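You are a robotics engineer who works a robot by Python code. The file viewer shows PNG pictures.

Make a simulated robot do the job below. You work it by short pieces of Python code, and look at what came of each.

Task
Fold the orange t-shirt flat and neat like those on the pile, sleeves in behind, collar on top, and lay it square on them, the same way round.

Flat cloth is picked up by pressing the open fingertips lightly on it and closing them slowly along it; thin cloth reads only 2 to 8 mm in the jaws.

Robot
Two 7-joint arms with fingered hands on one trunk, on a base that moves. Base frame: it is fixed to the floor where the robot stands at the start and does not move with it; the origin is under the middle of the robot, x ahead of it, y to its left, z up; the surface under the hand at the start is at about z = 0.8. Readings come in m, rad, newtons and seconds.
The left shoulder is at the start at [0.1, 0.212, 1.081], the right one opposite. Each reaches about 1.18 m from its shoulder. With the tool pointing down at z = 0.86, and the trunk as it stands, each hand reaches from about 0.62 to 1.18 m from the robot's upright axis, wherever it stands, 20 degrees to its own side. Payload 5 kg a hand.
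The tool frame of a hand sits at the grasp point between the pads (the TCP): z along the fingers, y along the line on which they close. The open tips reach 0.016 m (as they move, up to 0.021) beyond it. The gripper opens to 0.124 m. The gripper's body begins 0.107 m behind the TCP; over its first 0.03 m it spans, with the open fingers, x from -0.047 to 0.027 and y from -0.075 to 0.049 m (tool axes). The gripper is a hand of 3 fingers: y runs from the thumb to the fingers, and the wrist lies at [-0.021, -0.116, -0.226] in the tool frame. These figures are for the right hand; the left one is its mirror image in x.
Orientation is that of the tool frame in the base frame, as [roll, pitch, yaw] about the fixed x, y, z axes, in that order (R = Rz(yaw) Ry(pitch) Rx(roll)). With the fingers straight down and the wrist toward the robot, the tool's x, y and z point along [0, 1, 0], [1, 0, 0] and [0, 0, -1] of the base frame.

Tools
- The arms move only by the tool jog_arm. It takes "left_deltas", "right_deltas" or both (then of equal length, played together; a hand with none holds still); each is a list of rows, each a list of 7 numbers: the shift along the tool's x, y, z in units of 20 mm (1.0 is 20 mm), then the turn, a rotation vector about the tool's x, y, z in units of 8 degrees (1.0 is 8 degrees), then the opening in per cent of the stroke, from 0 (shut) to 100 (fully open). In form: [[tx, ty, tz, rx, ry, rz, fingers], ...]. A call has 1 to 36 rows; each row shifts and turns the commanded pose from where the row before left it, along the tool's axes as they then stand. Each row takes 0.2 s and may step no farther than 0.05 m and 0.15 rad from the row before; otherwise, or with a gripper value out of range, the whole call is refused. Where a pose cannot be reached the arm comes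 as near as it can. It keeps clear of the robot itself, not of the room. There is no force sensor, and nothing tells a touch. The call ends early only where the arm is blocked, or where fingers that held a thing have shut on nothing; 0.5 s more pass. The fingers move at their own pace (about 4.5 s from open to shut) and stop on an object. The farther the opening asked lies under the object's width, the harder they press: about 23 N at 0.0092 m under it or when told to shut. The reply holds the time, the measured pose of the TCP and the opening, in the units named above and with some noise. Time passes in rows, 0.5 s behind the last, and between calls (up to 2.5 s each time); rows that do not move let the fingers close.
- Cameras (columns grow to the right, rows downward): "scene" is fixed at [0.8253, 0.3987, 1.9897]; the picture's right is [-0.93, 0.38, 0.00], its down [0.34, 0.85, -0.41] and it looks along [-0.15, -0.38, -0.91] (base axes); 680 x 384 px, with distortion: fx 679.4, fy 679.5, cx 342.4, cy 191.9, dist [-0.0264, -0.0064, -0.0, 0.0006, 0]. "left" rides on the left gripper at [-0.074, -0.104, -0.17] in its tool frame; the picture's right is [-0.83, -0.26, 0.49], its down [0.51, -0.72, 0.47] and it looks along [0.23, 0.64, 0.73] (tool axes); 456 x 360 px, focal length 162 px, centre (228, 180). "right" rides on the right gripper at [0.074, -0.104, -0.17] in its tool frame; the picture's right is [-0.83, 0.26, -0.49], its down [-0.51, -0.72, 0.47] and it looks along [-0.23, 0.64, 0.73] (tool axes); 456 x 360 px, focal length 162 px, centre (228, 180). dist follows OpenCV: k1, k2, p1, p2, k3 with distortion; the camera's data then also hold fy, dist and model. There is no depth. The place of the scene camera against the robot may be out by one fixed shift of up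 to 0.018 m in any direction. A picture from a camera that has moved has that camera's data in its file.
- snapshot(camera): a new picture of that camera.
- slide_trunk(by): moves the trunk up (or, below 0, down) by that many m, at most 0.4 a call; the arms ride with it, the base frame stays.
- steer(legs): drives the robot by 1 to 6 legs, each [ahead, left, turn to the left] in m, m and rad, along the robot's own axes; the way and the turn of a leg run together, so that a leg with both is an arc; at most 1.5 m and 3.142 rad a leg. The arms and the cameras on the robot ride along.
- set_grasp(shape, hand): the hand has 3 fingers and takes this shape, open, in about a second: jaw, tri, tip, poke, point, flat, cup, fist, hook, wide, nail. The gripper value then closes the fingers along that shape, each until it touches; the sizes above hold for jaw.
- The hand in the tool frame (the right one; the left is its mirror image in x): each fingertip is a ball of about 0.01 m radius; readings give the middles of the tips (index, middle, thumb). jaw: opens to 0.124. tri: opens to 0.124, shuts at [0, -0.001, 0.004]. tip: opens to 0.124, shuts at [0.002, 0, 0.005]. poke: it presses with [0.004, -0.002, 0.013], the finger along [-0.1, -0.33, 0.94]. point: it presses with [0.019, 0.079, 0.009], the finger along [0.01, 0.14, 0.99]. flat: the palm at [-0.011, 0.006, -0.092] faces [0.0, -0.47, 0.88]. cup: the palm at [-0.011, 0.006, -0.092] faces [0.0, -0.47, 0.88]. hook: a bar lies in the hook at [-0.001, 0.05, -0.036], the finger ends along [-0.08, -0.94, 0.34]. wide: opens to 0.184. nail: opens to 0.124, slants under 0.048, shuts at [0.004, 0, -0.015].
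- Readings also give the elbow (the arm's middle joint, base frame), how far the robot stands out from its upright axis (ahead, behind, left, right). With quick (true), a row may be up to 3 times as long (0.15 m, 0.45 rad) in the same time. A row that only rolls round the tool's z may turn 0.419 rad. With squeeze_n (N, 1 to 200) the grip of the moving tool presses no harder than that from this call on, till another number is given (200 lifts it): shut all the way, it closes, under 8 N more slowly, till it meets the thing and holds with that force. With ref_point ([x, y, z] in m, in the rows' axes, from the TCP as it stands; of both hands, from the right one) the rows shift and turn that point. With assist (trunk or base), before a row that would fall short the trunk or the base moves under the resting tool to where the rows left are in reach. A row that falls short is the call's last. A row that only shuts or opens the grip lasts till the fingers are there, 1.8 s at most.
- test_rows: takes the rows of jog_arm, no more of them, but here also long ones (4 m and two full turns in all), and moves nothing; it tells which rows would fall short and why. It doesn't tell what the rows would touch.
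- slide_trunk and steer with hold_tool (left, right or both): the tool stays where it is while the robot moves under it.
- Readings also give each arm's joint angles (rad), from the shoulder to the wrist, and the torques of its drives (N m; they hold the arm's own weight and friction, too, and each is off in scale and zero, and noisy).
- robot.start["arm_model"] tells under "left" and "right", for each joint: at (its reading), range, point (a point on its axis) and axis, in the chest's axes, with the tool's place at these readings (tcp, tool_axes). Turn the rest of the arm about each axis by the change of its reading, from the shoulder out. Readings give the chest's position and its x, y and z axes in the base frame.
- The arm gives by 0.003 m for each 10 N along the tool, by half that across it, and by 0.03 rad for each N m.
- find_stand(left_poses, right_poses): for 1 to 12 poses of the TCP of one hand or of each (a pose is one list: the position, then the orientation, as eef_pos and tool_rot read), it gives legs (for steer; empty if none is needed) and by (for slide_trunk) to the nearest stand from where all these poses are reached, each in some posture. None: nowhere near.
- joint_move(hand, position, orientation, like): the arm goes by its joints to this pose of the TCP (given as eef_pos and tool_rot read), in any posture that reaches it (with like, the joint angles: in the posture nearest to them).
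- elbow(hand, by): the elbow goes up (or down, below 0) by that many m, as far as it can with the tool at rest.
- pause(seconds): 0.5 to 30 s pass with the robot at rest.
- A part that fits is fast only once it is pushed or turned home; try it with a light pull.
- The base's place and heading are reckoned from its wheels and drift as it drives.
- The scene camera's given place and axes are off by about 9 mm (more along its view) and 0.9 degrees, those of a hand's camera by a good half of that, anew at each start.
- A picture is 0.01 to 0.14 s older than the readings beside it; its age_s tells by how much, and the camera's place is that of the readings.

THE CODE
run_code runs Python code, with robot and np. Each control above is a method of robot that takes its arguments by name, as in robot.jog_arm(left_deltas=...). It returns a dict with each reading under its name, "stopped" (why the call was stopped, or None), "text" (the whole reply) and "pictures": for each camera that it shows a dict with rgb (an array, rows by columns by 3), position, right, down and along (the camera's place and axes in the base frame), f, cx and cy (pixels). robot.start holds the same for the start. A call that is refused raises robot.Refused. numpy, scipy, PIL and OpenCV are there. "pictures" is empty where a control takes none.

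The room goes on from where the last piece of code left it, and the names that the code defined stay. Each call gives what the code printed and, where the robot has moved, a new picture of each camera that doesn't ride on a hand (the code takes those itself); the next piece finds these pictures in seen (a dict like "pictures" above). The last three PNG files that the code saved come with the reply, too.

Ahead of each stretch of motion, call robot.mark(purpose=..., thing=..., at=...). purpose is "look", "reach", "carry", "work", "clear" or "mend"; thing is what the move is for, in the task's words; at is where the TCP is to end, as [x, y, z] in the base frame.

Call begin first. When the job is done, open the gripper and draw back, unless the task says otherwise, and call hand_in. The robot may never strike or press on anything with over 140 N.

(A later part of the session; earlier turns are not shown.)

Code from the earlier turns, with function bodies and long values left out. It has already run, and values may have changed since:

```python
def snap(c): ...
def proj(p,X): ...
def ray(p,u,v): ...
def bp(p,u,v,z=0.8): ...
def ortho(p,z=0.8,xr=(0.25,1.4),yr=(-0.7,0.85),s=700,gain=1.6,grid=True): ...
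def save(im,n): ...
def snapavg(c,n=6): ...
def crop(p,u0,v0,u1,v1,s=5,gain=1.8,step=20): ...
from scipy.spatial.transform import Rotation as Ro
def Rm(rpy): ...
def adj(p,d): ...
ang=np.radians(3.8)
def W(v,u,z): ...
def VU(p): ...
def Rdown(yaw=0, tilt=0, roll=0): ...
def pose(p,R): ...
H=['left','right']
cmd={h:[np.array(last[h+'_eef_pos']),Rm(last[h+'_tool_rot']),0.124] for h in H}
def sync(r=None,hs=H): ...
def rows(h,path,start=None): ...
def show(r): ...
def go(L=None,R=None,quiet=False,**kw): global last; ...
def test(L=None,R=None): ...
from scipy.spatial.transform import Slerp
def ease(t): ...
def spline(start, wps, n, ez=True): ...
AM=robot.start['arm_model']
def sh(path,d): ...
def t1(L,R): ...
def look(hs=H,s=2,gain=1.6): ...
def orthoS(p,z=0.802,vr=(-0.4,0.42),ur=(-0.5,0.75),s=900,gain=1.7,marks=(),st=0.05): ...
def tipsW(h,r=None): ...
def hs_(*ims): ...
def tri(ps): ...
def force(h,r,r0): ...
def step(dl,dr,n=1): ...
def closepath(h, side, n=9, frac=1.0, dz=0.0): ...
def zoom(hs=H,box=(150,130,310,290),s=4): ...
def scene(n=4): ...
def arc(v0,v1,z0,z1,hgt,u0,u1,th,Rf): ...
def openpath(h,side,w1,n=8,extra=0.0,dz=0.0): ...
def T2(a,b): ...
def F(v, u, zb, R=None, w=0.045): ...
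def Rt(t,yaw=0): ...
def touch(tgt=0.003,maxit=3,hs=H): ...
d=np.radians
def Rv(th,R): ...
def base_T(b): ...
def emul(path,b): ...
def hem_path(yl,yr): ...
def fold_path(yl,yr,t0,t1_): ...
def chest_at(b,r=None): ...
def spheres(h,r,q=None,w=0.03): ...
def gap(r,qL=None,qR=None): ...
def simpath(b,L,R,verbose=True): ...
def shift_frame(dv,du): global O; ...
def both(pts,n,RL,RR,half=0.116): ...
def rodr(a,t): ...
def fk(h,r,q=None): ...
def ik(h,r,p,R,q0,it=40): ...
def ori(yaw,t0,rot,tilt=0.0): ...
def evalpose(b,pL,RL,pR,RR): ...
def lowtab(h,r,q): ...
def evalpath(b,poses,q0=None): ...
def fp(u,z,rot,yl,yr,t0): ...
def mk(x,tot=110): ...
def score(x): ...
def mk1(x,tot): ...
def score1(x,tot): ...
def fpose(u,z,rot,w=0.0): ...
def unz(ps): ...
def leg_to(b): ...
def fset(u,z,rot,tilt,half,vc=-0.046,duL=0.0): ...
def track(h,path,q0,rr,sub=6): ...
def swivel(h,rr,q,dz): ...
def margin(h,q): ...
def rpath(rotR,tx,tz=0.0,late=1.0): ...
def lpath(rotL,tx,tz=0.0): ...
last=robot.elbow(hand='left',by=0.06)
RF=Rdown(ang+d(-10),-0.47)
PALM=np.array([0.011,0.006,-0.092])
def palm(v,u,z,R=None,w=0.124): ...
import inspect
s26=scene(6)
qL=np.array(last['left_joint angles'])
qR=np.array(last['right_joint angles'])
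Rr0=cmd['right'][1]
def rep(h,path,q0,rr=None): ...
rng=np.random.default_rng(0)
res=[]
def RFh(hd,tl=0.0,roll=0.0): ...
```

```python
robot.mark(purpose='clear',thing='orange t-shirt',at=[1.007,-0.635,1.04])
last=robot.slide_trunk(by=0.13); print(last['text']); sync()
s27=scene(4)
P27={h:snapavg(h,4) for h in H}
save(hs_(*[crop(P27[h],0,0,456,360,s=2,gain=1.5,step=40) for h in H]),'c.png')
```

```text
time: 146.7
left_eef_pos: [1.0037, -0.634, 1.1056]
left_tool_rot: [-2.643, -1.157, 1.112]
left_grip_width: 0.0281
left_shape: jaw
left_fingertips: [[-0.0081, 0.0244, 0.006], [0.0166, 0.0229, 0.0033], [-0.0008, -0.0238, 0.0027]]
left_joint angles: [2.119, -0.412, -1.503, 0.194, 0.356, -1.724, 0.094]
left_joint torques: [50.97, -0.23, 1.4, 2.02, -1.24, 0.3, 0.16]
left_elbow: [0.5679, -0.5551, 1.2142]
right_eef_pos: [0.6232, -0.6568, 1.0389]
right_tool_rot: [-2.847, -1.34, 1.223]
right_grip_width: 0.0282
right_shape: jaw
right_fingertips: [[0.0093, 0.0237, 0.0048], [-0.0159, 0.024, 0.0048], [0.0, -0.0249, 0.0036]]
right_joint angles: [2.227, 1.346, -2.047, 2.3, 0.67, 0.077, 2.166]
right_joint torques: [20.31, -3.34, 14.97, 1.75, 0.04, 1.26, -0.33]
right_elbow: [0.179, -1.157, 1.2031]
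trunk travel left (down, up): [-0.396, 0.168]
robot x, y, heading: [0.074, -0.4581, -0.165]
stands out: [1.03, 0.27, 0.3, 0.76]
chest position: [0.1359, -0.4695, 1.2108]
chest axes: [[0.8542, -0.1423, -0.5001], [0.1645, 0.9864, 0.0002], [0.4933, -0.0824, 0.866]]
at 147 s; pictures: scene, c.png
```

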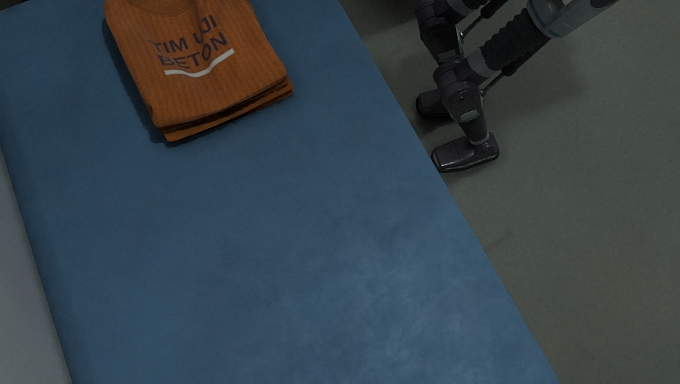

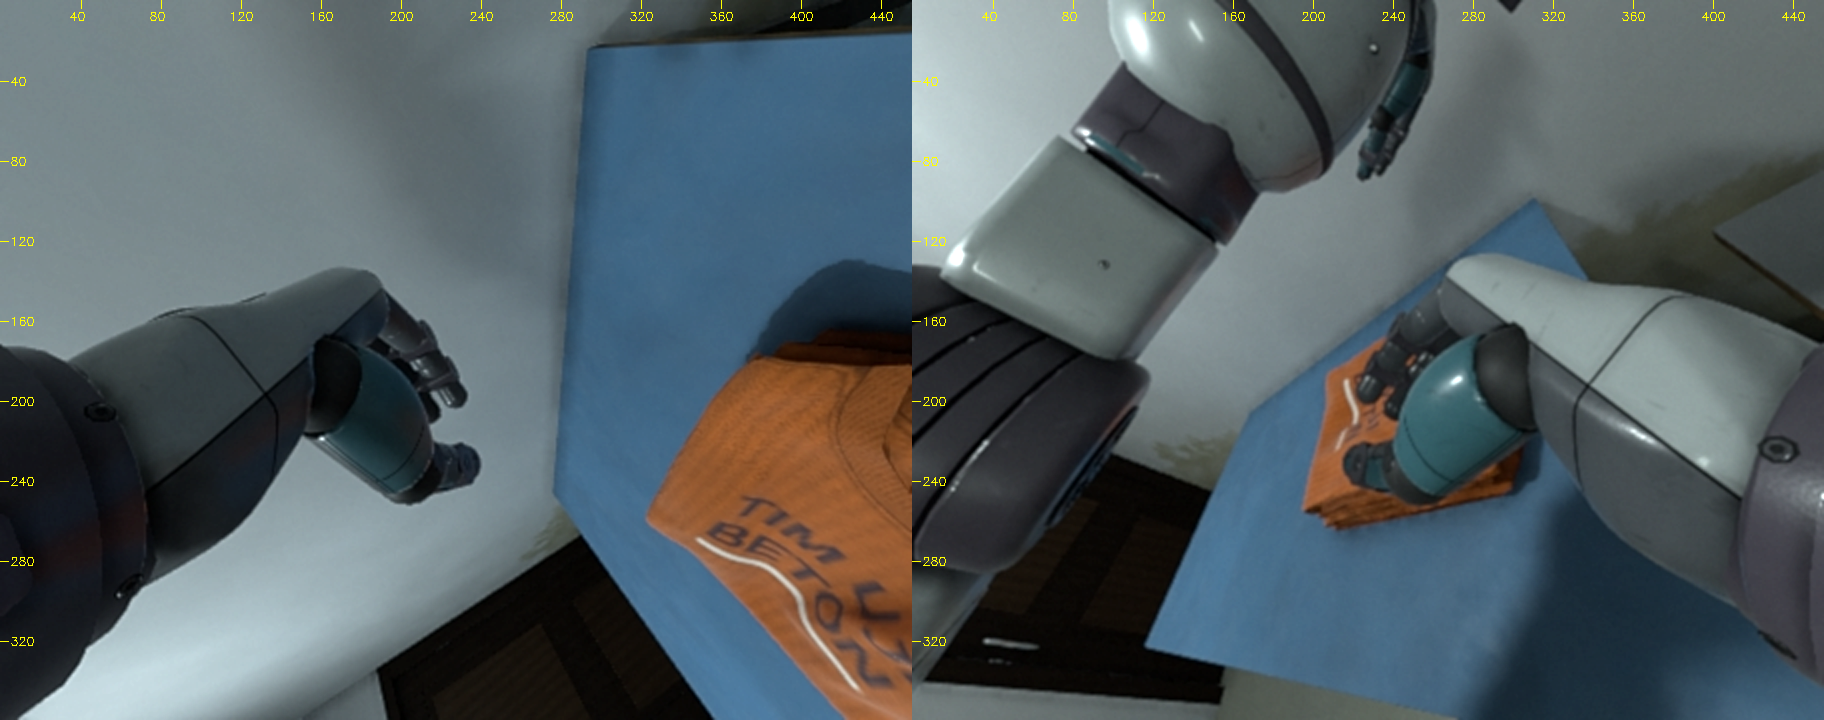

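```python
qL=np.array(last['left_joint angles']); qR=np.array(last['right_joint angles']); Rr0=cmd['right'][1]
for hd in [-70,-80,-90]:
    Rp=RFh(hd,3)
    hov=palm(0.05,-0.14,1.0,Rp)
    mid=(W(0.10,-0.31,1.12),Slerp([0,1],Ro.from_matrix([cmd['left'][1],Rp]))(0.45).as_matrix(),0.08)
    L=spline(tuple(cmd['left']),[mid,hov],24)
    qs,mm,el,dq=rep('left',L,qL)
    p2=[palm(0.05,-0.14,0.87,Rp),palm(0.05,-0.14,0.95,Rp),palm(-0.135,-0.14,0.95,Rp),palm(-0.135,-0.14,0.87,Rp),palm(-0.135,-0.22,0.87,Rp)]
    qs2,mm2,el2,dq2=rep('left',p2,qs[-1])
    print(hd,mm,round(dq,2),el[-1].round(2),qs[-1].round(2),'step',max(np.linalg.norm(Ro.from_matrix(a[1].T@b[1]).as_rotvec()) for a,b in zip(L,L[1:])).round(3))
    print('    ',mm2,el2.round(2).tolist(),qs2[0].round(2),qs2[-1].round(2))
    Rn=Ro.from_rotvec([0.25,-0.25,0.05]).as_matrix()@Rr0
    R=spline(tuple(cmd['right']),[(W(-0.24,-0.47,1.09),Rn,0.124)],24)
    qsR,mmR,elR,dqR=rep('right',R,qR)
    print('  R',mmR,round(dqR,2),elR[-1].round(2),qsR[-1].round(2))
    print('  gap',[round(gap(last,a,b)[0][0],3) for a,b in zip(qs,qsR)][::2], 'low',[round(gap(last,a,b)[1],3) for a,b in zip(qs,qsR)][::3], [np.round(gap(last,a,qsR[-1])[0][0],3) for a in qs2])
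```

```text
-70 (np.float64(0.11), 2) 0.25 [0.49 0.02 0.96] [ 1.25  0.81 -0.63  1.7   1.56 -0.88 -0.56] step 0.112
     (np.float64(0.35), 4) [[0.46, 0.0, 0.91], [0.48, 0.02, 0.94], [0.39, 0.1, 0.96], [0.37, 0.1, 0.94], [0.4, 0.03, 0.89]] [ 1.12  0.75 -0.65  1.58  1.59 -0.78 -0.78] [ 0.92  0.8  -0.72  2.05  1.07 -0.67 -0.23]
  R (np.float64(0.22), 4) 0.03 [ 0.15 -1.16  1.19] [ 2.14  1.42 -2.    2.13  0.72  0.57  2.06]
  gap [np.float64(0.112), np.float64(0.137), np.float64(0.167), np.float64(0.172), np.float64(0.176), np.float64(0.201), np.float64(0.227), np.float64(0.254), np.float64(0.292), np.float64(0.334), np.float64(0.357), np.float64(0.377)] low [np.float64(1.095), np.float64(1.107), np.float64(1.12), np.float64(1.098), np.float64(1.051), np.float64(0.993), np.float64(0.947), np.float64(0.916)] [np.float64(0.426), np.float64(0.397), np.float64(0.309), np.float64(0.345), np.float64(0.284)]
-80 (np.float64(0.11), 2) 0.25 [0.5  0.   0.95] [ 1.26  0.75 -0.58  1.61  1.7  -1.05 -0.78] step 0.115
     (np.float64(0.42), 4) [[0.47, -0.02, 0.9], [0.49, -0.0, 0.93], [0.39, 0.09, 0.94], [0.37, 0.08, 0.92], [0.41, 0.02, 0.88]] [ 1.13  0.69 -0.59  1.49  1.71 -0.97 -1.  ] [ 0.93  0.77 -0.68  1.98  1.36 -0.77 -0.56]
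  R (np.float64(0.22), 4) 0.03 [ 0.15 -1.16  1.19] [ 2.14  1.42 -2.    2.13  0.72  0.57  2.06]
  gap [np.float64(0.112), np.float64(0.137), np.float64(0.168), np.float64(0.172), np.float64(0.179), np.float64(0.209), np.float64(0.239), np.float64(0.271), np.float64(0.312), np.float64(0.333), np.float64(0.357), np.float64(0.376)] low [np.float64(1.095), np.float64(1.106), np.float64(1.119), np.float64(1.1), np.float64(1.052), np.float64(0.993), np.float64(0.943), np.float64(0.906)] [np.float64(0.426), np.float64(0.396), np.float64(0.306), np.float64(0.346), np.float64(0.284)]
-90 (np.float64(0.11), 2) 0.25 [ 0.52 -0.02  0.95] [ 1.29  0.7  -0.55  1.52  1.79 -1.22 -0.96] step 0.119
     (np.float64(0.5), 4) [[0.49, -0.04, 0.9], [0.51, -0.03, 0.93], [0.4, 0.07, 0.93], [0.38, 0.06, 0.9], [0.41, 0.0, 0.87]] [ 1.17  0.64 -0.56  1.39  1.78 -1.16 -1.16] [ 0.95  0.72 -0.63  1.91  1.55 -0.92 -0.8 ]
  R (np.float64(0.22), 4) 0.03 [ 0.15 -1.16  1.19] [ 2.14  1.42 -2.    2.13  0.72  0.57  2.06]
  gap [np.float64(0.112), np.float64(0.137), np.float64(0.168), np.float64(0.173), np.float64(0.182), np.float64(0.216), np.float64(0.251), np.float64(0.287), np.float64(0.312), np.float64(0.332), np.float64(0.353), np.float64(0.371)] low [np.float64(1.095), np.float64(1.105), np.float64(1.117), np.float64(1.102), np.float64(1.055), np.float64(0.995), np.float64(0.941), np.float64(0.902)] [np.float64(0.426), np.float64(0.394), np.float64(0.304), np.float64(0.347), np.float64(0.285)]
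at 147 s; pictures: none, as the robot has not moved
```

```python
Rp=RFh(-80,3)
hov=palm(0.05,-0.14,1.01,Rp)
mid=(W(0.10,-0.31,1.12),Slerp([0,1],Ro.from_matrix([cmd['left'][1],Rp]))(0.45).as_matrix(),0.08)
L=spline(tuple(cmd['left']),[mid,hov],24)
print(t1(L,R))
robot.mark(purpose='reach',thing='orange t-shirt',at=hov[0].tolist())
r=go(L,R)
if not r['stopped']:
    last=robot.set_grasp(shape='flat',hand='left'); print(last['text'])
P28={h:snapavg(h,4) for h in H}
save(hs_(*[crop(P28[h],0,0,456,360,s=2,gain=1.5,step=40) for h in H]),'c.png')
```

```text
every row is in reach
t 151.9 stopped None
left [ 0.8908 -0.4267  0.9266] err [-0.0217 -0.528   2.4722] rot [0.001  0.0028 0.0011] w 0.113 vu [ 0.0449 -0.1755]
right [ 0.6253 -0.7389  1.0917] err [-0.7081  0.5553  1.7   ] rot [-0.0063 -0.0017  0.0032] w 0.1167 vu [-0.2407 -0.4694]
time: 152.8
left_eef_pos: [0.8907, -0.4266, 0.9259]
left_tool_rot: [2.704, -0.002, 0.241]
left_grip_width: 0.0
left_shape: flat
left_fingertips: [[-0.0144, 0.1132, -0.0223], [0.0143, 0.1278, -0.0206], [-0.0602, 0.0631, -0.0553]]
left_joint angles: [1.363, 0.834, -0.747, 1.618, 1.805, -0.948, -0.792]
left_joint torques: [37.35, 12.35, 16.35, 9.14, 1.96, 1.62, 0.27]
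left_elbow: [0.509, 0.0259, 0.9949]
right_eef_pos: [0.6252, -0.7389, 1.0916]
right_tool_rot: [1.352, -1.396, -2.948]
right_grip_width: 0.1181
right_shape: jaw
right_fingertips: [[0.0077, 0.066, 0.0055], [-0.0167, 0.0709, 0.005], [-0.0007, -0.072, 0.0026]]
right_joint angles: [2.145, 1.419, -2.009, 2.135, 0.73, 0.562, 2.058]
right_joint torques: [19.25, -1.57, 15.68, 1.54, 0.59, 1.19, -0.31]
right_elbow: [0.1442, -1.1599, 1.1921]
trunk travel left (down, up): [-0.396, 0.168]
robot x, y, heading: [0.074, -0.4581, -0.165]
stands out: [0.87, 0.27, 0.65, 0.76]
chest position: [0.135, -0.4693, 1.2116]
chest axes: [[0.8549, -0.1426, -0.4988], [0.1645, 0.9864, 0.0], [0.492, -0.0821, 0.8667]]
at 153 s; pictures: scene, c.png
```

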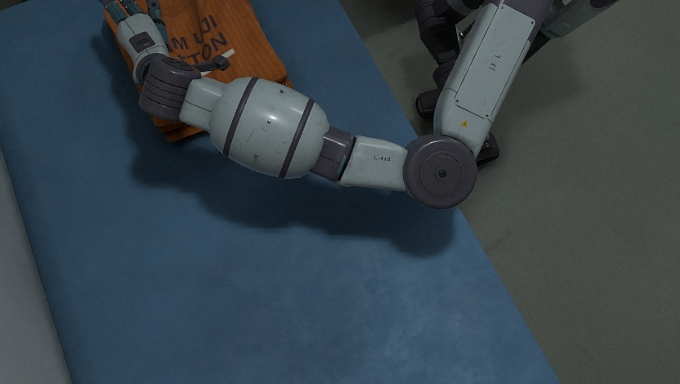

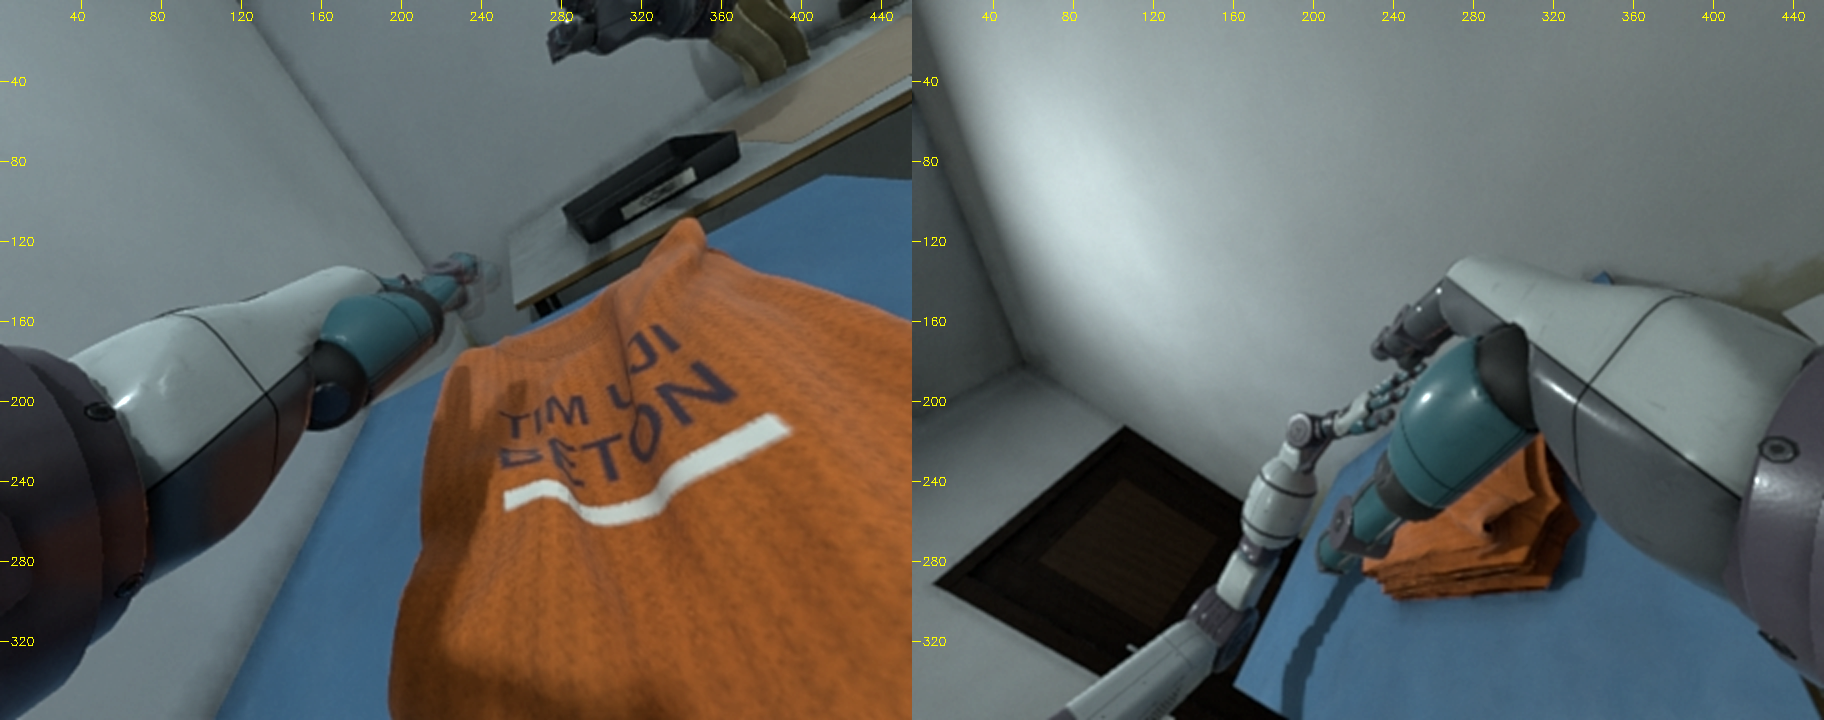

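```python
P28={h:snapavg(h,8) for h in H}
save(crop(P28['left'],220,90,400,230,s=7,gain=1.7),'a.png')
save(crop(P28['right'],215,200,345,310,s=9,gain=1.9),'b.png')
print(P28['left']['position'],VU(P28['left']['position']),P28['right']['position'],VU(P28['right']['position']))
```

```text
[ 0.7787 -0.2828  1.0363] [-0.0574 -0.0245] [ 0.5071 -0.9075  1.1391] [-0.3698 -0.6298]
at 156 s; pictures: a.png, b.png
```

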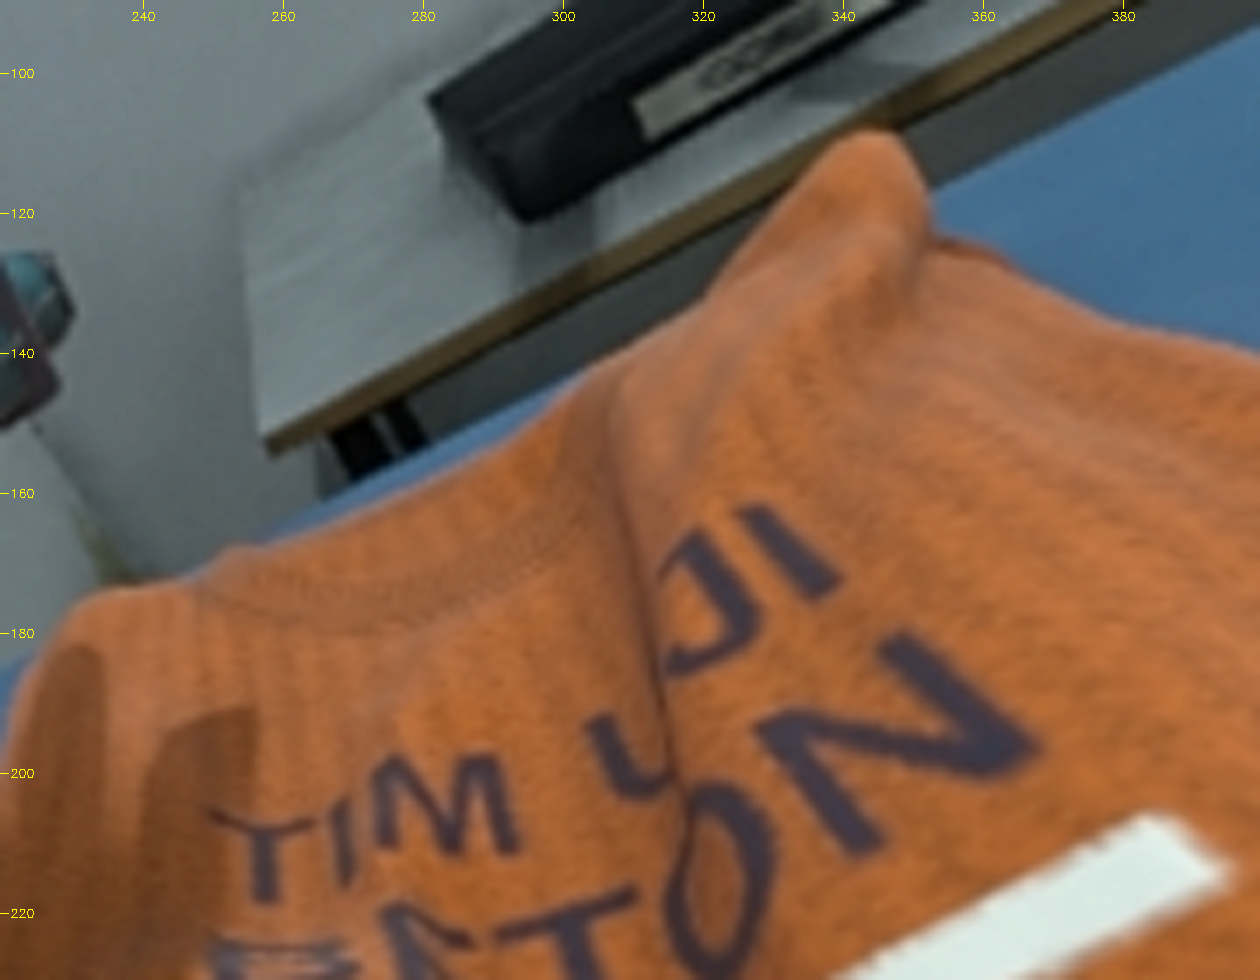

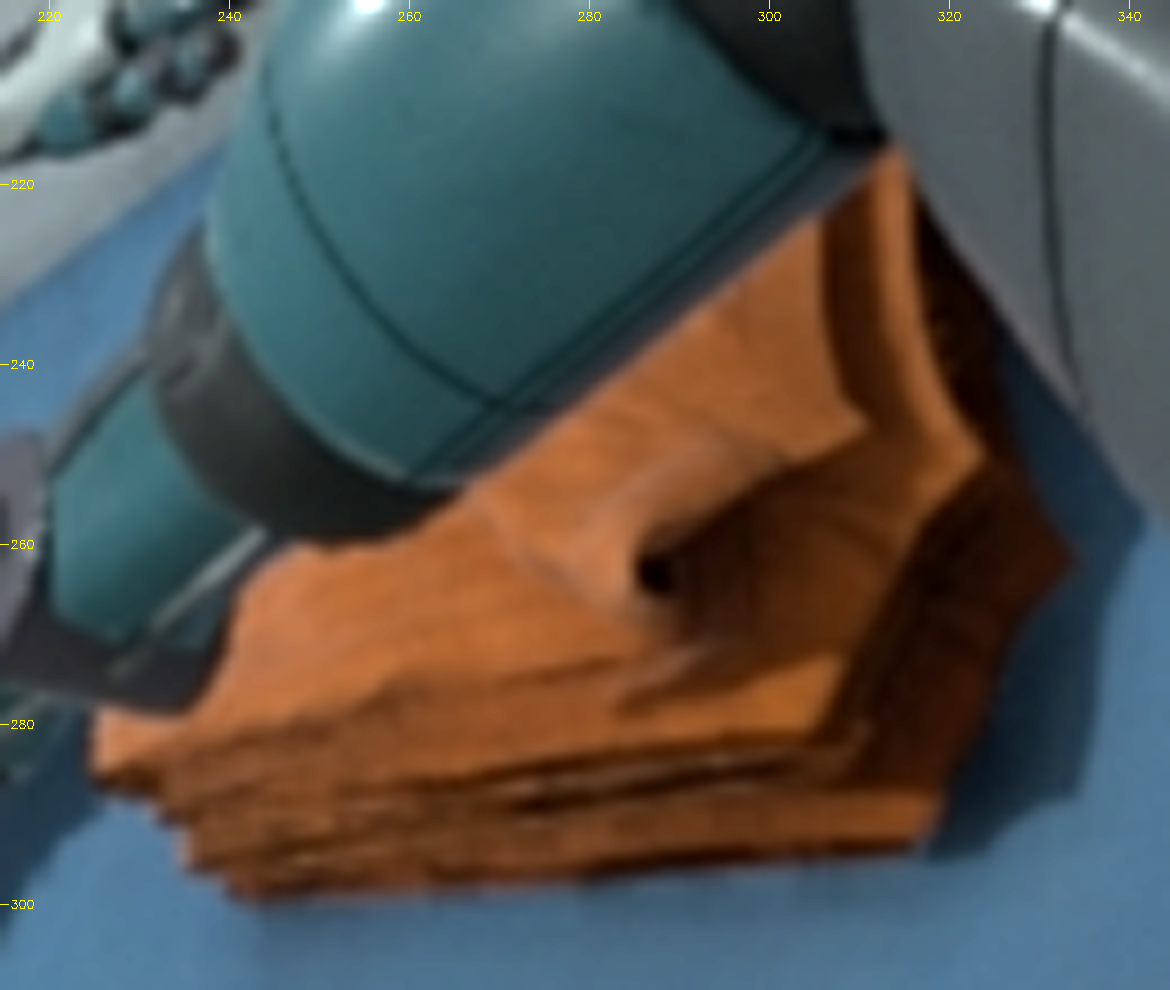

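```python
pl,pr=P28['left'],P28['right']
for a,b in [((344,108),(283,262)),((344,109),(281,262)),((344,112),(285,262))]:
    print('peak',T2((pl,a),(pr,b)))
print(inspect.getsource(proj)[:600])
def onz(p,uv,z):
    dvec=np.array(p['along'])+np.array(p['right'])*(uv[0]-p['cx'])/p['f']+np.array(p['down'])*(uv[1]-p['cy'])/p['f']
    X=np.array(p['position'])+dvec*(z-p['position'][2])/dvec[2]; return np.r_[VU(X),z].round(3)
for nm,uv in [('neckpt',(311,247)),('shoulder corner',(296,272)),('arch base far',(302,251)),('side',(283,278)),('pile neck',(323,251)),('pile sh',(308,273)),('pile sh2',(306,281))]:
    print(nm,[onz(pr,uv,z).tolist() for z in (0.847,0.865,0.88)])
r=robot.jog_arm.__doc__; print(r)
tips=np.array(last['left_fingertips']); print(((tips-PALM)@np.array([0,-0.47,0.88])).round(4),((tips-PALM)@np.array([0,0.88,0.47])).round(4))
```

```text
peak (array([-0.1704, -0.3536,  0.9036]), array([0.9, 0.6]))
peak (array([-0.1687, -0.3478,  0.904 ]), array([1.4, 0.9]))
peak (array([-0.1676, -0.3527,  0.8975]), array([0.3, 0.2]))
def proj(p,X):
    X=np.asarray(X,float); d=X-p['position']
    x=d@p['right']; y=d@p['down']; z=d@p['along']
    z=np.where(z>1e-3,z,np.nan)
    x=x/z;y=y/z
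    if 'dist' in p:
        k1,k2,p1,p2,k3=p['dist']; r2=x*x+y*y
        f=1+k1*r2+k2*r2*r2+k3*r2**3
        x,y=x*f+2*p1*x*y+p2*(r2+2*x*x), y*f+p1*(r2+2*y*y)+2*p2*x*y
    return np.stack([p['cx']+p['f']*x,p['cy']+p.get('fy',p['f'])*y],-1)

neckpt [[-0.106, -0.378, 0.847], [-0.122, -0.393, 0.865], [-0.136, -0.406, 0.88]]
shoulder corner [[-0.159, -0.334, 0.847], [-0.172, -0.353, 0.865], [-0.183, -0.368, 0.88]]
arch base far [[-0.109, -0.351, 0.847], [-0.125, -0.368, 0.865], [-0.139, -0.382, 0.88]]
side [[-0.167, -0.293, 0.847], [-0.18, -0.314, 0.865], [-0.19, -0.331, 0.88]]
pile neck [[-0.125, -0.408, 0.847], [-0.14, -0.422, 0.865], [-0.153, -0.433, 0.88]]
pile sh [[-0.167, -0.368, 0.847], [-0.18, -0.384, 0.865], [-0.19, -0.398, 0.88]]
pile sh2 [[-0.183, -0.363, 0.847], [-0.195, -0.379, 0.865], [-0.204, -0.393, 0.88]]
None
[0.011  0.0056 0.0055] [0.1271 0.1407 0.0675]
at 156 s; pictures: none, as the robot has not moved
```

```python
CAM=np.array([-0.074,-0.104,-0.17])
def RP(hd,tl,rl):
    R_=RFh(hd,tl); f=R_@np.array([0,0.88,0.47]); f/=np.linalg.norm(f)
    return Ro.from_rotvec(f*d(rl)).as_matrix()@R_
def lows(pose,tp=None):
    tp=tips if tp is None else tp
    p,R_,w=pose
    return {k:np.r_[VU(p+R_@x),(p+R_@x)[2]-rr].round(3).tolist() for k,x,rr in [('palm',PALM,0),('idx',tp[0],.01),('mid',tp[1],.01),('th',tp[2],.01),('cam',CAM,.018),('wrist',np.array([0.021,-0.116,-0.226]),0.05)]}
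qL=np.array(last['left_joint angles'])
for tl,rl in [(0,0),(-2,8),(-2,-8),(-3,-10)]:
    ps=palm(0.05,-0.125,0.88,RP(-84,tl,rl)); q=track('left',[ps],qL,last,sub=12)[-1]
    print(tl,rl,lows(ps),'elbow',fk('left',last,q)[2][3].round(3),'low',[round(a[2]-rr,3) for a,rr in spheres('left',last,q)[:7]])
```

```text
0 0 {'palm': [0.05, -0.125, 0.88], 'idx': [0.038, -0.254, 0.859], 'mid': [0.068, -0.265, 0.864], 'th': [-0.014, -0.2, 0.864], 'cam': [-0.049, -0.001, 0.879], 'wrist': [0.042, 0.046, 0.891]} elbow [0.484 0.004 0.935] low [np.float64(0.875), np.float64(0.876), np.float64(0.872), np.float64(0.868), np.float64(0.869), np.float64(0.885), np.float64(0.891)]
-2 8 {'palm': [0.05, -0.125, 0.88], 'idx': [0.04, -0.255, 0.86], 'mid': [0.069, -0.265, 0.87], 'th': [-0.012, -0.2, 0.857], 'cam': [-0.05, -0.001, 0.862], 'wrist': [0.033, 0.047, 0.886]} elbow [0.475 0.004 0.927] low [np.float64(0.867), np.float64(0.868), np.float64(0.864), np.float64(0.861), np.float64(0.862), np.float64(0.879), np.float64(0.885)]
-2 -8 {'palm': [0.05, -0.125, 0.88], 'idx': [0.037, -0.255, 0.867], 'mid': [0.067, -0.265, 0.869], 'th': [-0.014, -0.2, 0.877], 'cam': [-0.045, 0.0, 0.886], 'wrist': [0.05, 0.049, 0.883]} elbow [ 0.486 -0.003  0.932] low [np.float64(0.872), np.float64(0.872), np.float64(0.867), np.float64(0.862), np.float64(0.862), np.float64(0.877), np.float64(0.882)]
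-3 -10 {'palm': [0.05, -0.125, 0.88], 'idx': [0.037, -0.255, 0.87], 'mid': [0.067, -0.265, 0.871], 'th': [-0.014, -0.199, 0.88], 'cam': [-0.044, 0.001, 0.887], 'wrist': [0.052, 0.05, 0.879]} elbow [ 0.486 -0.005  0.93 ] low [np.float64(0.87), np.float64(0.87), np.float64(0.864), np.float64(0.859), np.float64(0.859), np.float64(0.874), np.float64(0.879)]
at 156 s; pictures: none, as the robot has not moved
```

```python
Rp=RP(-84,-1,-8)
tg=palm(0.05,-0.125,0.895,Rp)
L=spline(tuple(cmd['left']),[palm(0.05,-0.125,0.94,Rp),tg],10)
robot.mark(purpose='work',thing='orange t-shirt',at=tg[0].tolist())
rA=last
r=go(L,None)
tips=np.array(r['left_fingertips']); print(tips, r['left_elbow'])
print('dz',np.array(r['left_eef_pos'])-tg[0], force('left',r,rA))
print(lows((np.array(r['left_eef_pos']),Rm(r['left_tool_rot']),0)))
P29={h:snapavg(h,3) for h in H}
save(hs_(*[crop(P29[h],0,0,456,360,s=2,gain=1.5,step=40) for h in H]),'c.png')
```

```text
t 157.9 stopped None
left [ 0.8773 -0.4185  0.8157] err [0.3345 0.1865 1.6745] rot [ 0.0014  0.0052 -0.002 ] w 0.0 vu [ 0.032  -0.1664]
right [ 0.6253 -0.7389  1.0916] err [-0.7081  0.5553  1.6   ] rot [-0.0043 -0.0013  0.0033] w 0.1181 vu [-0.2407 -0.4694]
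[[-0.0155  0.1157 -0.0246]
 [ 0.0149  0.1312 -0.0241]
 [-0.0512  0.0693 -0.0578]] [0.4901, 0.004, 0.9431]
dz [0.0003 0.0002 0.0017] (array([ 9.0917, -4.7545, -2.8663]), array([-0.92,  2.37, -1.77,  1.78,  0.12, -0.61,  0.07]))
{'palm': [0.05, -0.125, 0.897], 'idx': [0.037, -0.256, 0.885], 'mid': [0.069, -0.266, 0.888], 'th': [-0.004, -0.203, 0.896], 'cam': [-0.046, -0.0, 0.905], 'wrist': [0.049, 0.048, 0.903]}
at 158 s; pictures: scene, c.png
```

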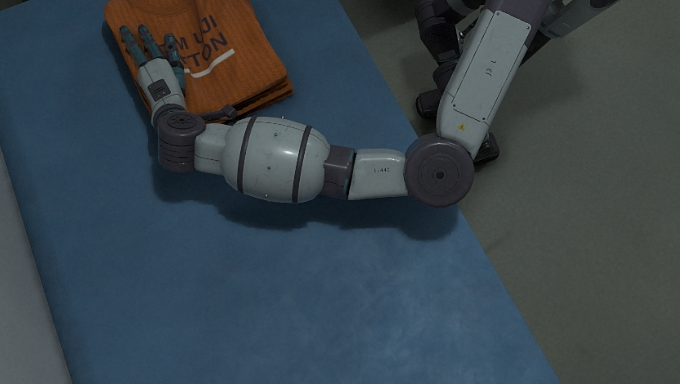

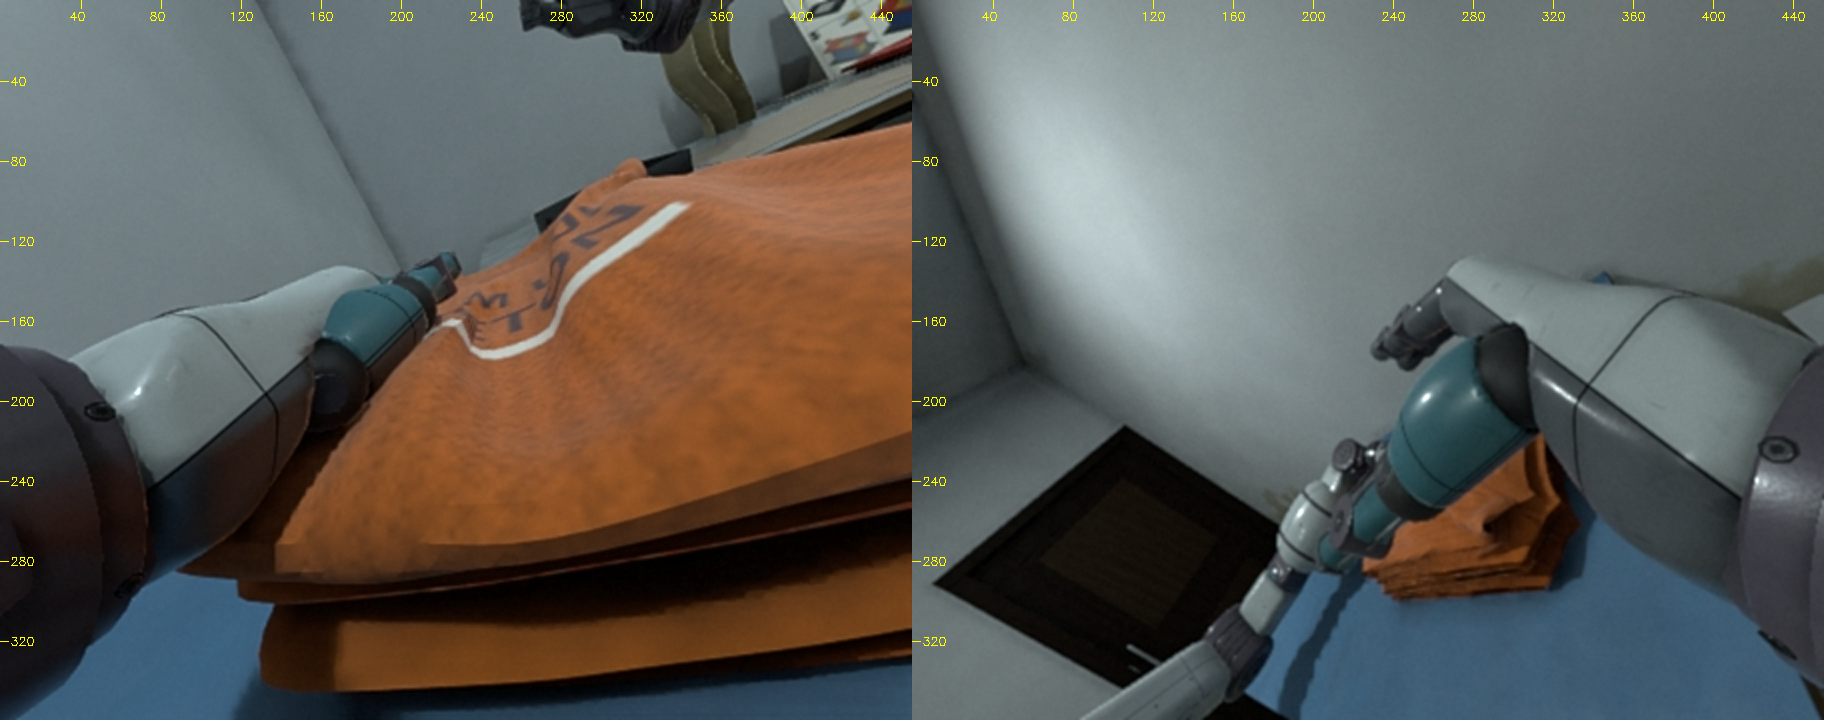

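```python
def press(v,u,z0,zmin,Rp,st=0.008,fmax=7):
    rB=last; e0=np.array(rB['left_eef_pos'])[2]-cmd['left'][0][2]; z=z0
    while z>zmin+1e-6:
        z=max(zmin,z-st); tg=palm(v,u,z,Rp); r=go([tg],None,quiet=True)
        f,dt=force('left',r,rB); e=np.array(r['left_eef_pos'])[2]-tg[0][2]-e0
        re=Ro.from_matrix(tg[1].T@Rm(r['left_tool_rot'])).as_rotvec()
        print('z %.3f'%z,'e %.4f'%e,'F',f.round(1),'rot',re.round(3),'dt',dt.round(2),np.array(r['left_fingertips'])[:,2].round(4))
        if r['stopped'] or e>0.0018 or f[2]>fmax or np.linalg.norm(re)>0.03: break
    return z
zf=press(0.05,-0.125,0.895,0.868,Rp,st=0.009)
P30={h:snapavg(h,3) for h in H}
save(hs_(*[crop(P30[h],0,0,456,360,s=2,gain=1.5,step=40) for h in H]),'c.png')
```

```text
z 0.886 e 0.0007 F [ 1.  -0.2  0.6] rot [ 0.002  0.004 -0.002] dt [-0.53  0.17 -1.06  0.01 -0.22 -0.13 -0.05] [-0.0246 -0.0241 -0.0578]
z 0.877 e 0.0039 F [-0.1 -0.2  6.5] rot [ 0.001  0.009 -0.001] dt [-4.43  0.39 -3.39 -2.11 -1.18 -0.28 -0.16] [-0.0274 -0.0253 -0.0589]
at 162 s; pictures: scene, c.png
```

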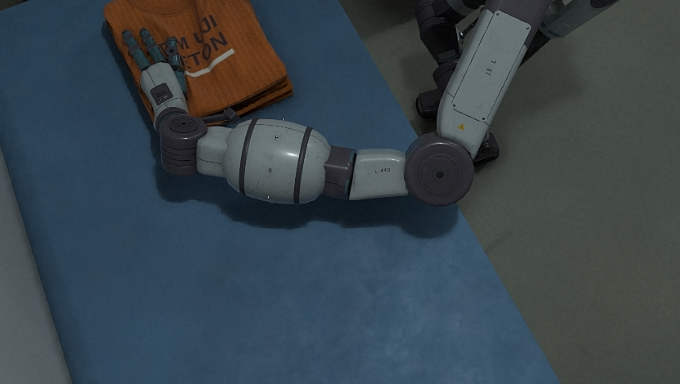

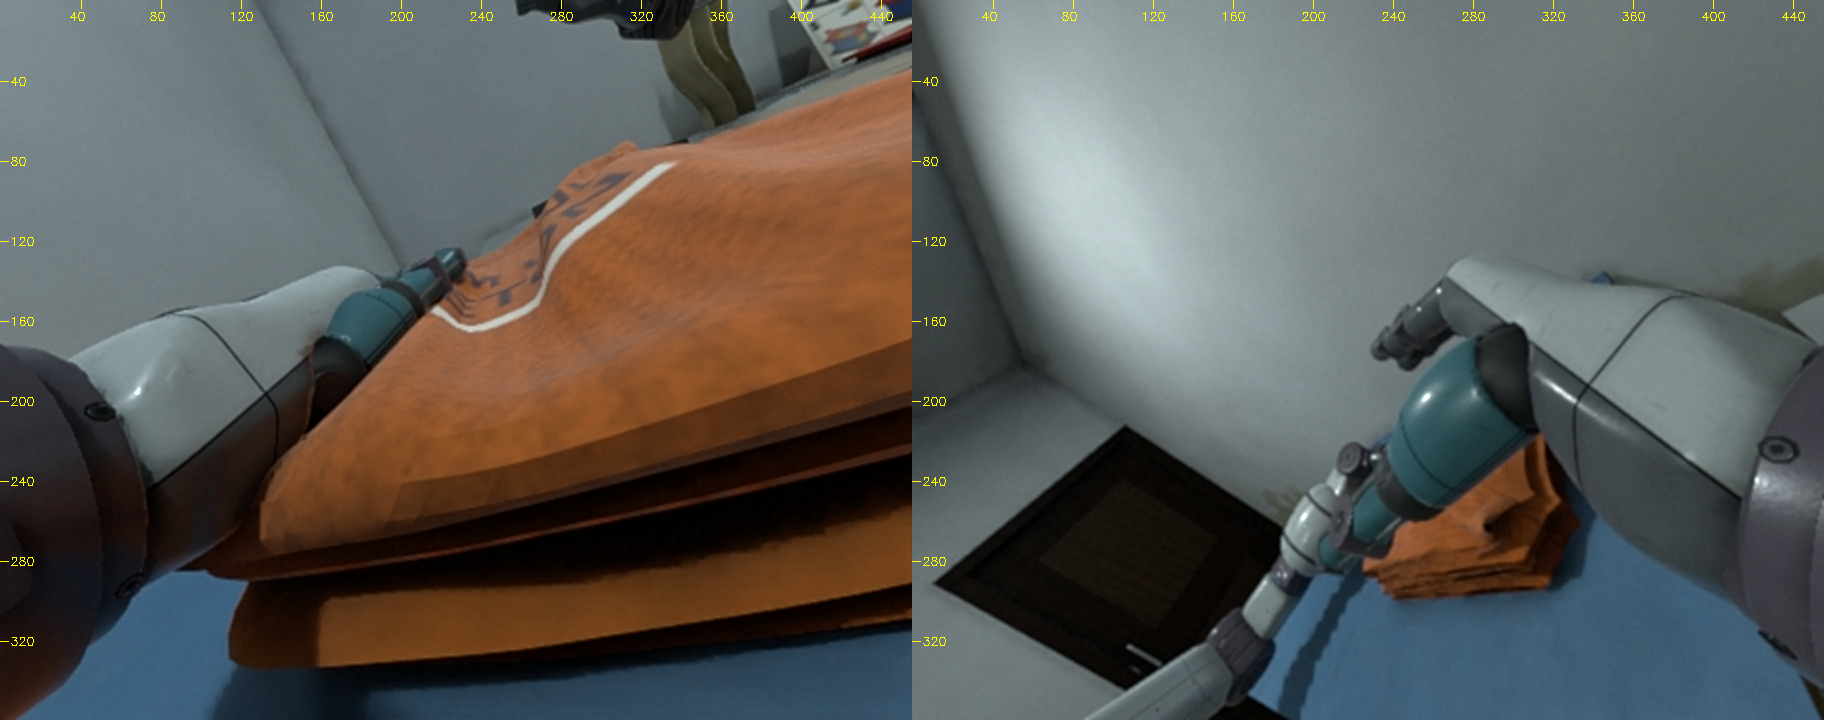

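```python
Rn_=RP(-88,0,-4)
hov=palm(-0.145,-0.225,0.975,Rn_)
L=spline(tuple(cmd['left']),[palm(0.05,-0.125,0.93,Rp),palm(0.02,-0.14,0.975,Rp),hov],14)
qL=np.array(last['left_joint angles']); qR=np.array(last['right_joint angles'])
qs,mm,el,dq=rep('left',L+[palm(-0.145,-0.225,0.875,Rn_)],qL); print(mm,dq,el[-2:].round(3),qs[-1].round(2),gap(last,qs[-2],qR),gap(last,qs[-1],qR))
print([np.r_[VU(a),a[2]-rr].round(3).tolist() for a,rr in spheres('left',last,qs[-1])[:7]])
print(lows(palm(-0.145,-0.225,0.875,Rn_)))
print(t1(L,None))
robot.mark(purpose='work',thing='orange t-shirt',at=hov[0].tolist())
r=go(L,None)
P31={h:snapavg(h,5) for h in H}; s31=scene(5)
save(hs_(*[crop(P31[h],0,0,456,360,s=2,gain=1.5,step=40) for h in H]),'c.png')
save(hs_(crop(s26,80,0,300,160,s=4,gain=1.5),crop(s31,80,0,300,160,s=4,gain=1.5)),'b.png')
```

```text
(np.float64(0.48), 4) 0.19936271606453326 [[0.463 0.048 0.963]
 [0.438 0.038 0.925]] [ 1.08  0.84 -0.87  1.93  1.7  -0.7  -0.76] ((np.float64(0.21842230975708093), 14, 16), np.float64(0.9032907565441763), np.float64(0.9921583621760259)) ((np.float64(0.2762588222051649), 12, 16), np.float64(0.8088597657121942), np.float64(0.9921583621760259))
[[-0.376, 0.318, 0.865], [-0.336, 0.256, 0.867], [-0.296, 0.194, 0.863], [-0.256, 0.132, 0.86], [-0.216, 0.07, 0.861], [-0.176, 0.008, 0.878], [-0.136, -0.054, 0.885]]
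{'palm': [-0.145, -0.225, 0.875], 'idx': [-0.167, -0.354, 0.859], 'mid': [-0.136, -0.367, 0.864], 'th': [-0.205, -0.299, 0.869], 'cam': [-0.233, -0.094, 0.88], 'wrist': [-0.137, -0.054, 0.885]}
every row is in reach
t 167.1 stopped None
left [ 0.6909 -0.5283  0.8929] err [-0.7576 -0.0917  0.9265] rot [0.0003 0.0051 0.0007] w 0.0 vu [-0.1613 -0.2636]
right [ 0.6254 -0.7389  1.0914] err [-0.6081  0.5553  1.4   ] rot [-0.0043 -0.0013  0.0033] w 0.1181 vu [-0.2406 -0.4694]
at 168 s; pictures: scene, c.png, b.png
```

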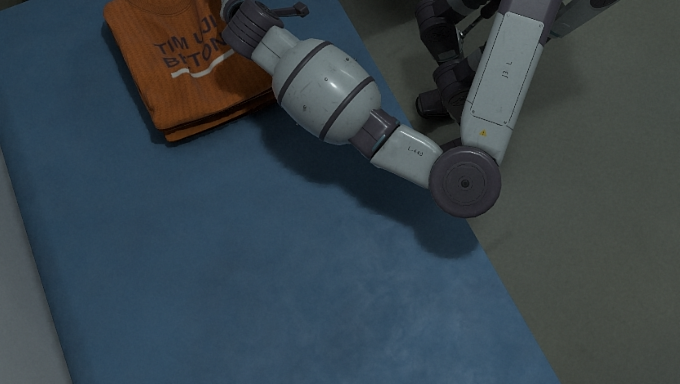

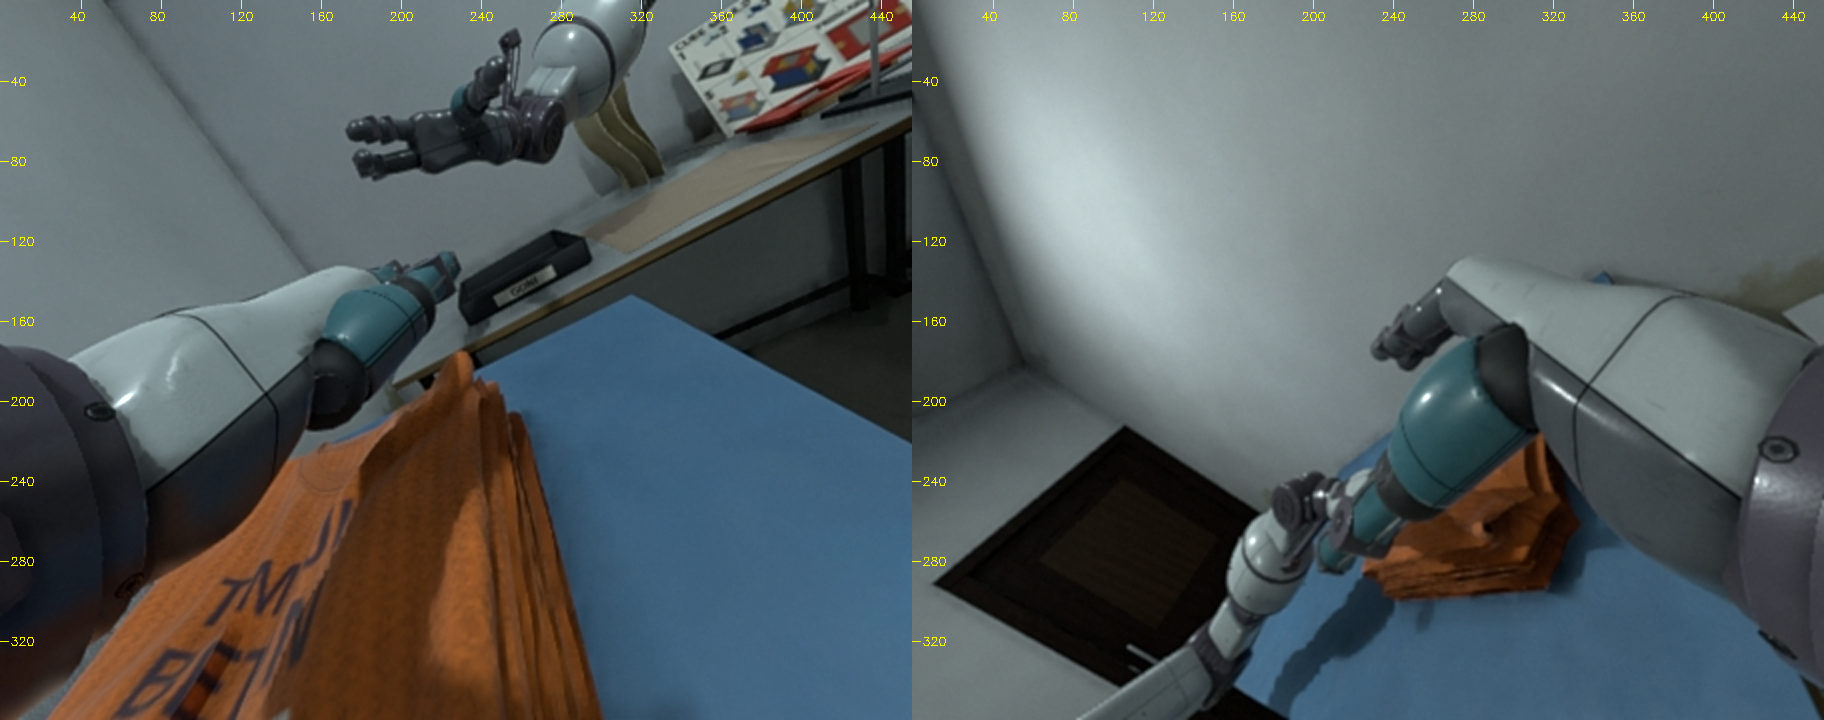

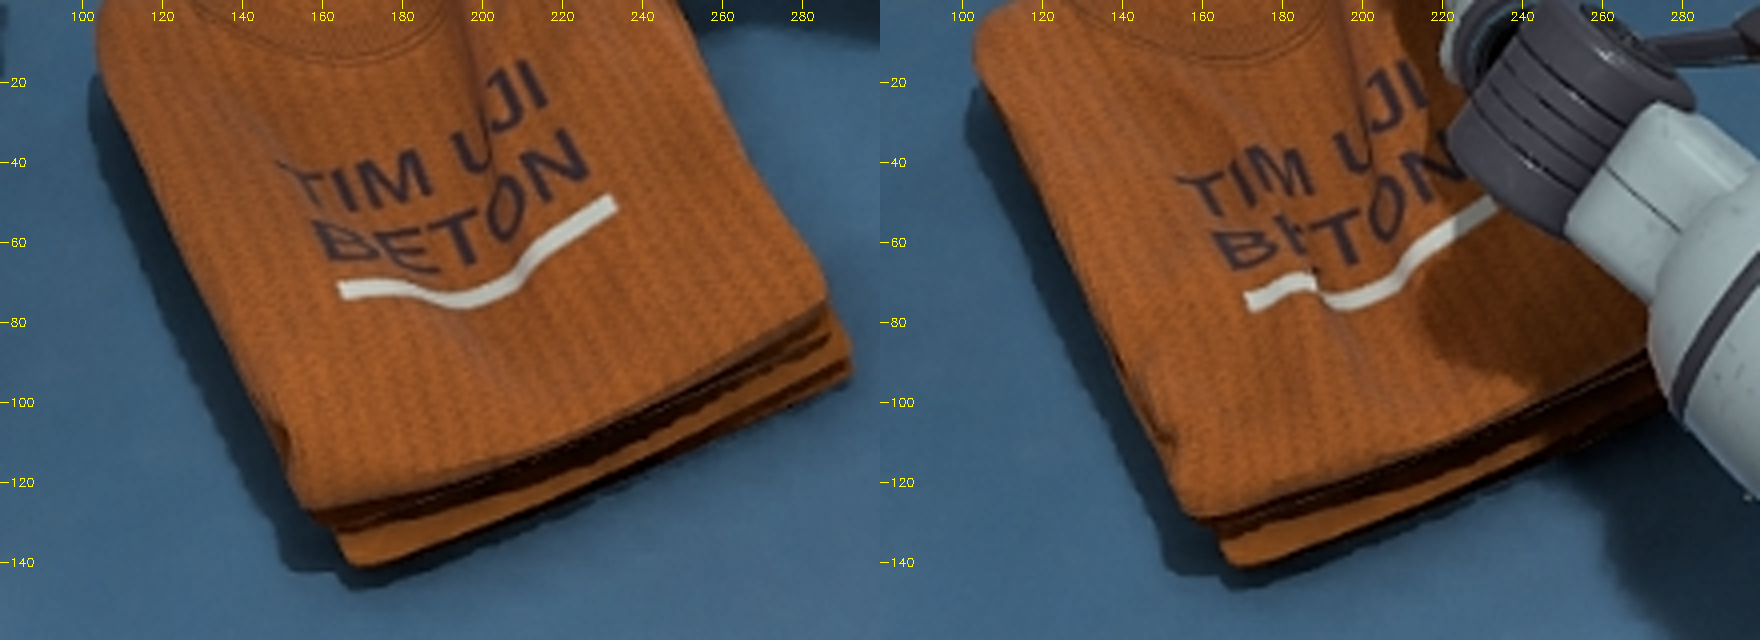

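```python
print(T2((P31['left'],(230,176)),(P31['right'],(283,262))),T2((P31['left'],(230,176)),(P28['left'],(344,108))))
save(crop(P31['left'],140,160,300,300,s=7,gain=1.8),'a.png')
# earlier/later height of the bar's far end from the scene camera, if it sank straight down
for uv in [(164.5,72),(171,75)]: print(uv,[np.r_[VU(tri([(s31,uv),(P28['left'],(252,250))]))].round(3),tri([(s31,uv),(P28['left'],(252,250))])[2].round(3)])
print(T2((s31,(171,75)),(P30['left'],(216,155))))
```

```text
(array([-0.1719, -0.3526,  0.9025]), array([0.5, 0.5])) (array([-0.1711, -0.3593,  0.9006]), array([0.6, 0.6]))
(164.5, 72) [array([ 0.032, -0.151]), np.float64(0.878)]
(171, 75) [array([ 0.022, -0.134]), np.float64(0.893)]
(array([ 0.0113, -0.1498,  0.8744]), array([ 6.3, 12.2]))
at 168 s; pictures: a.png
```

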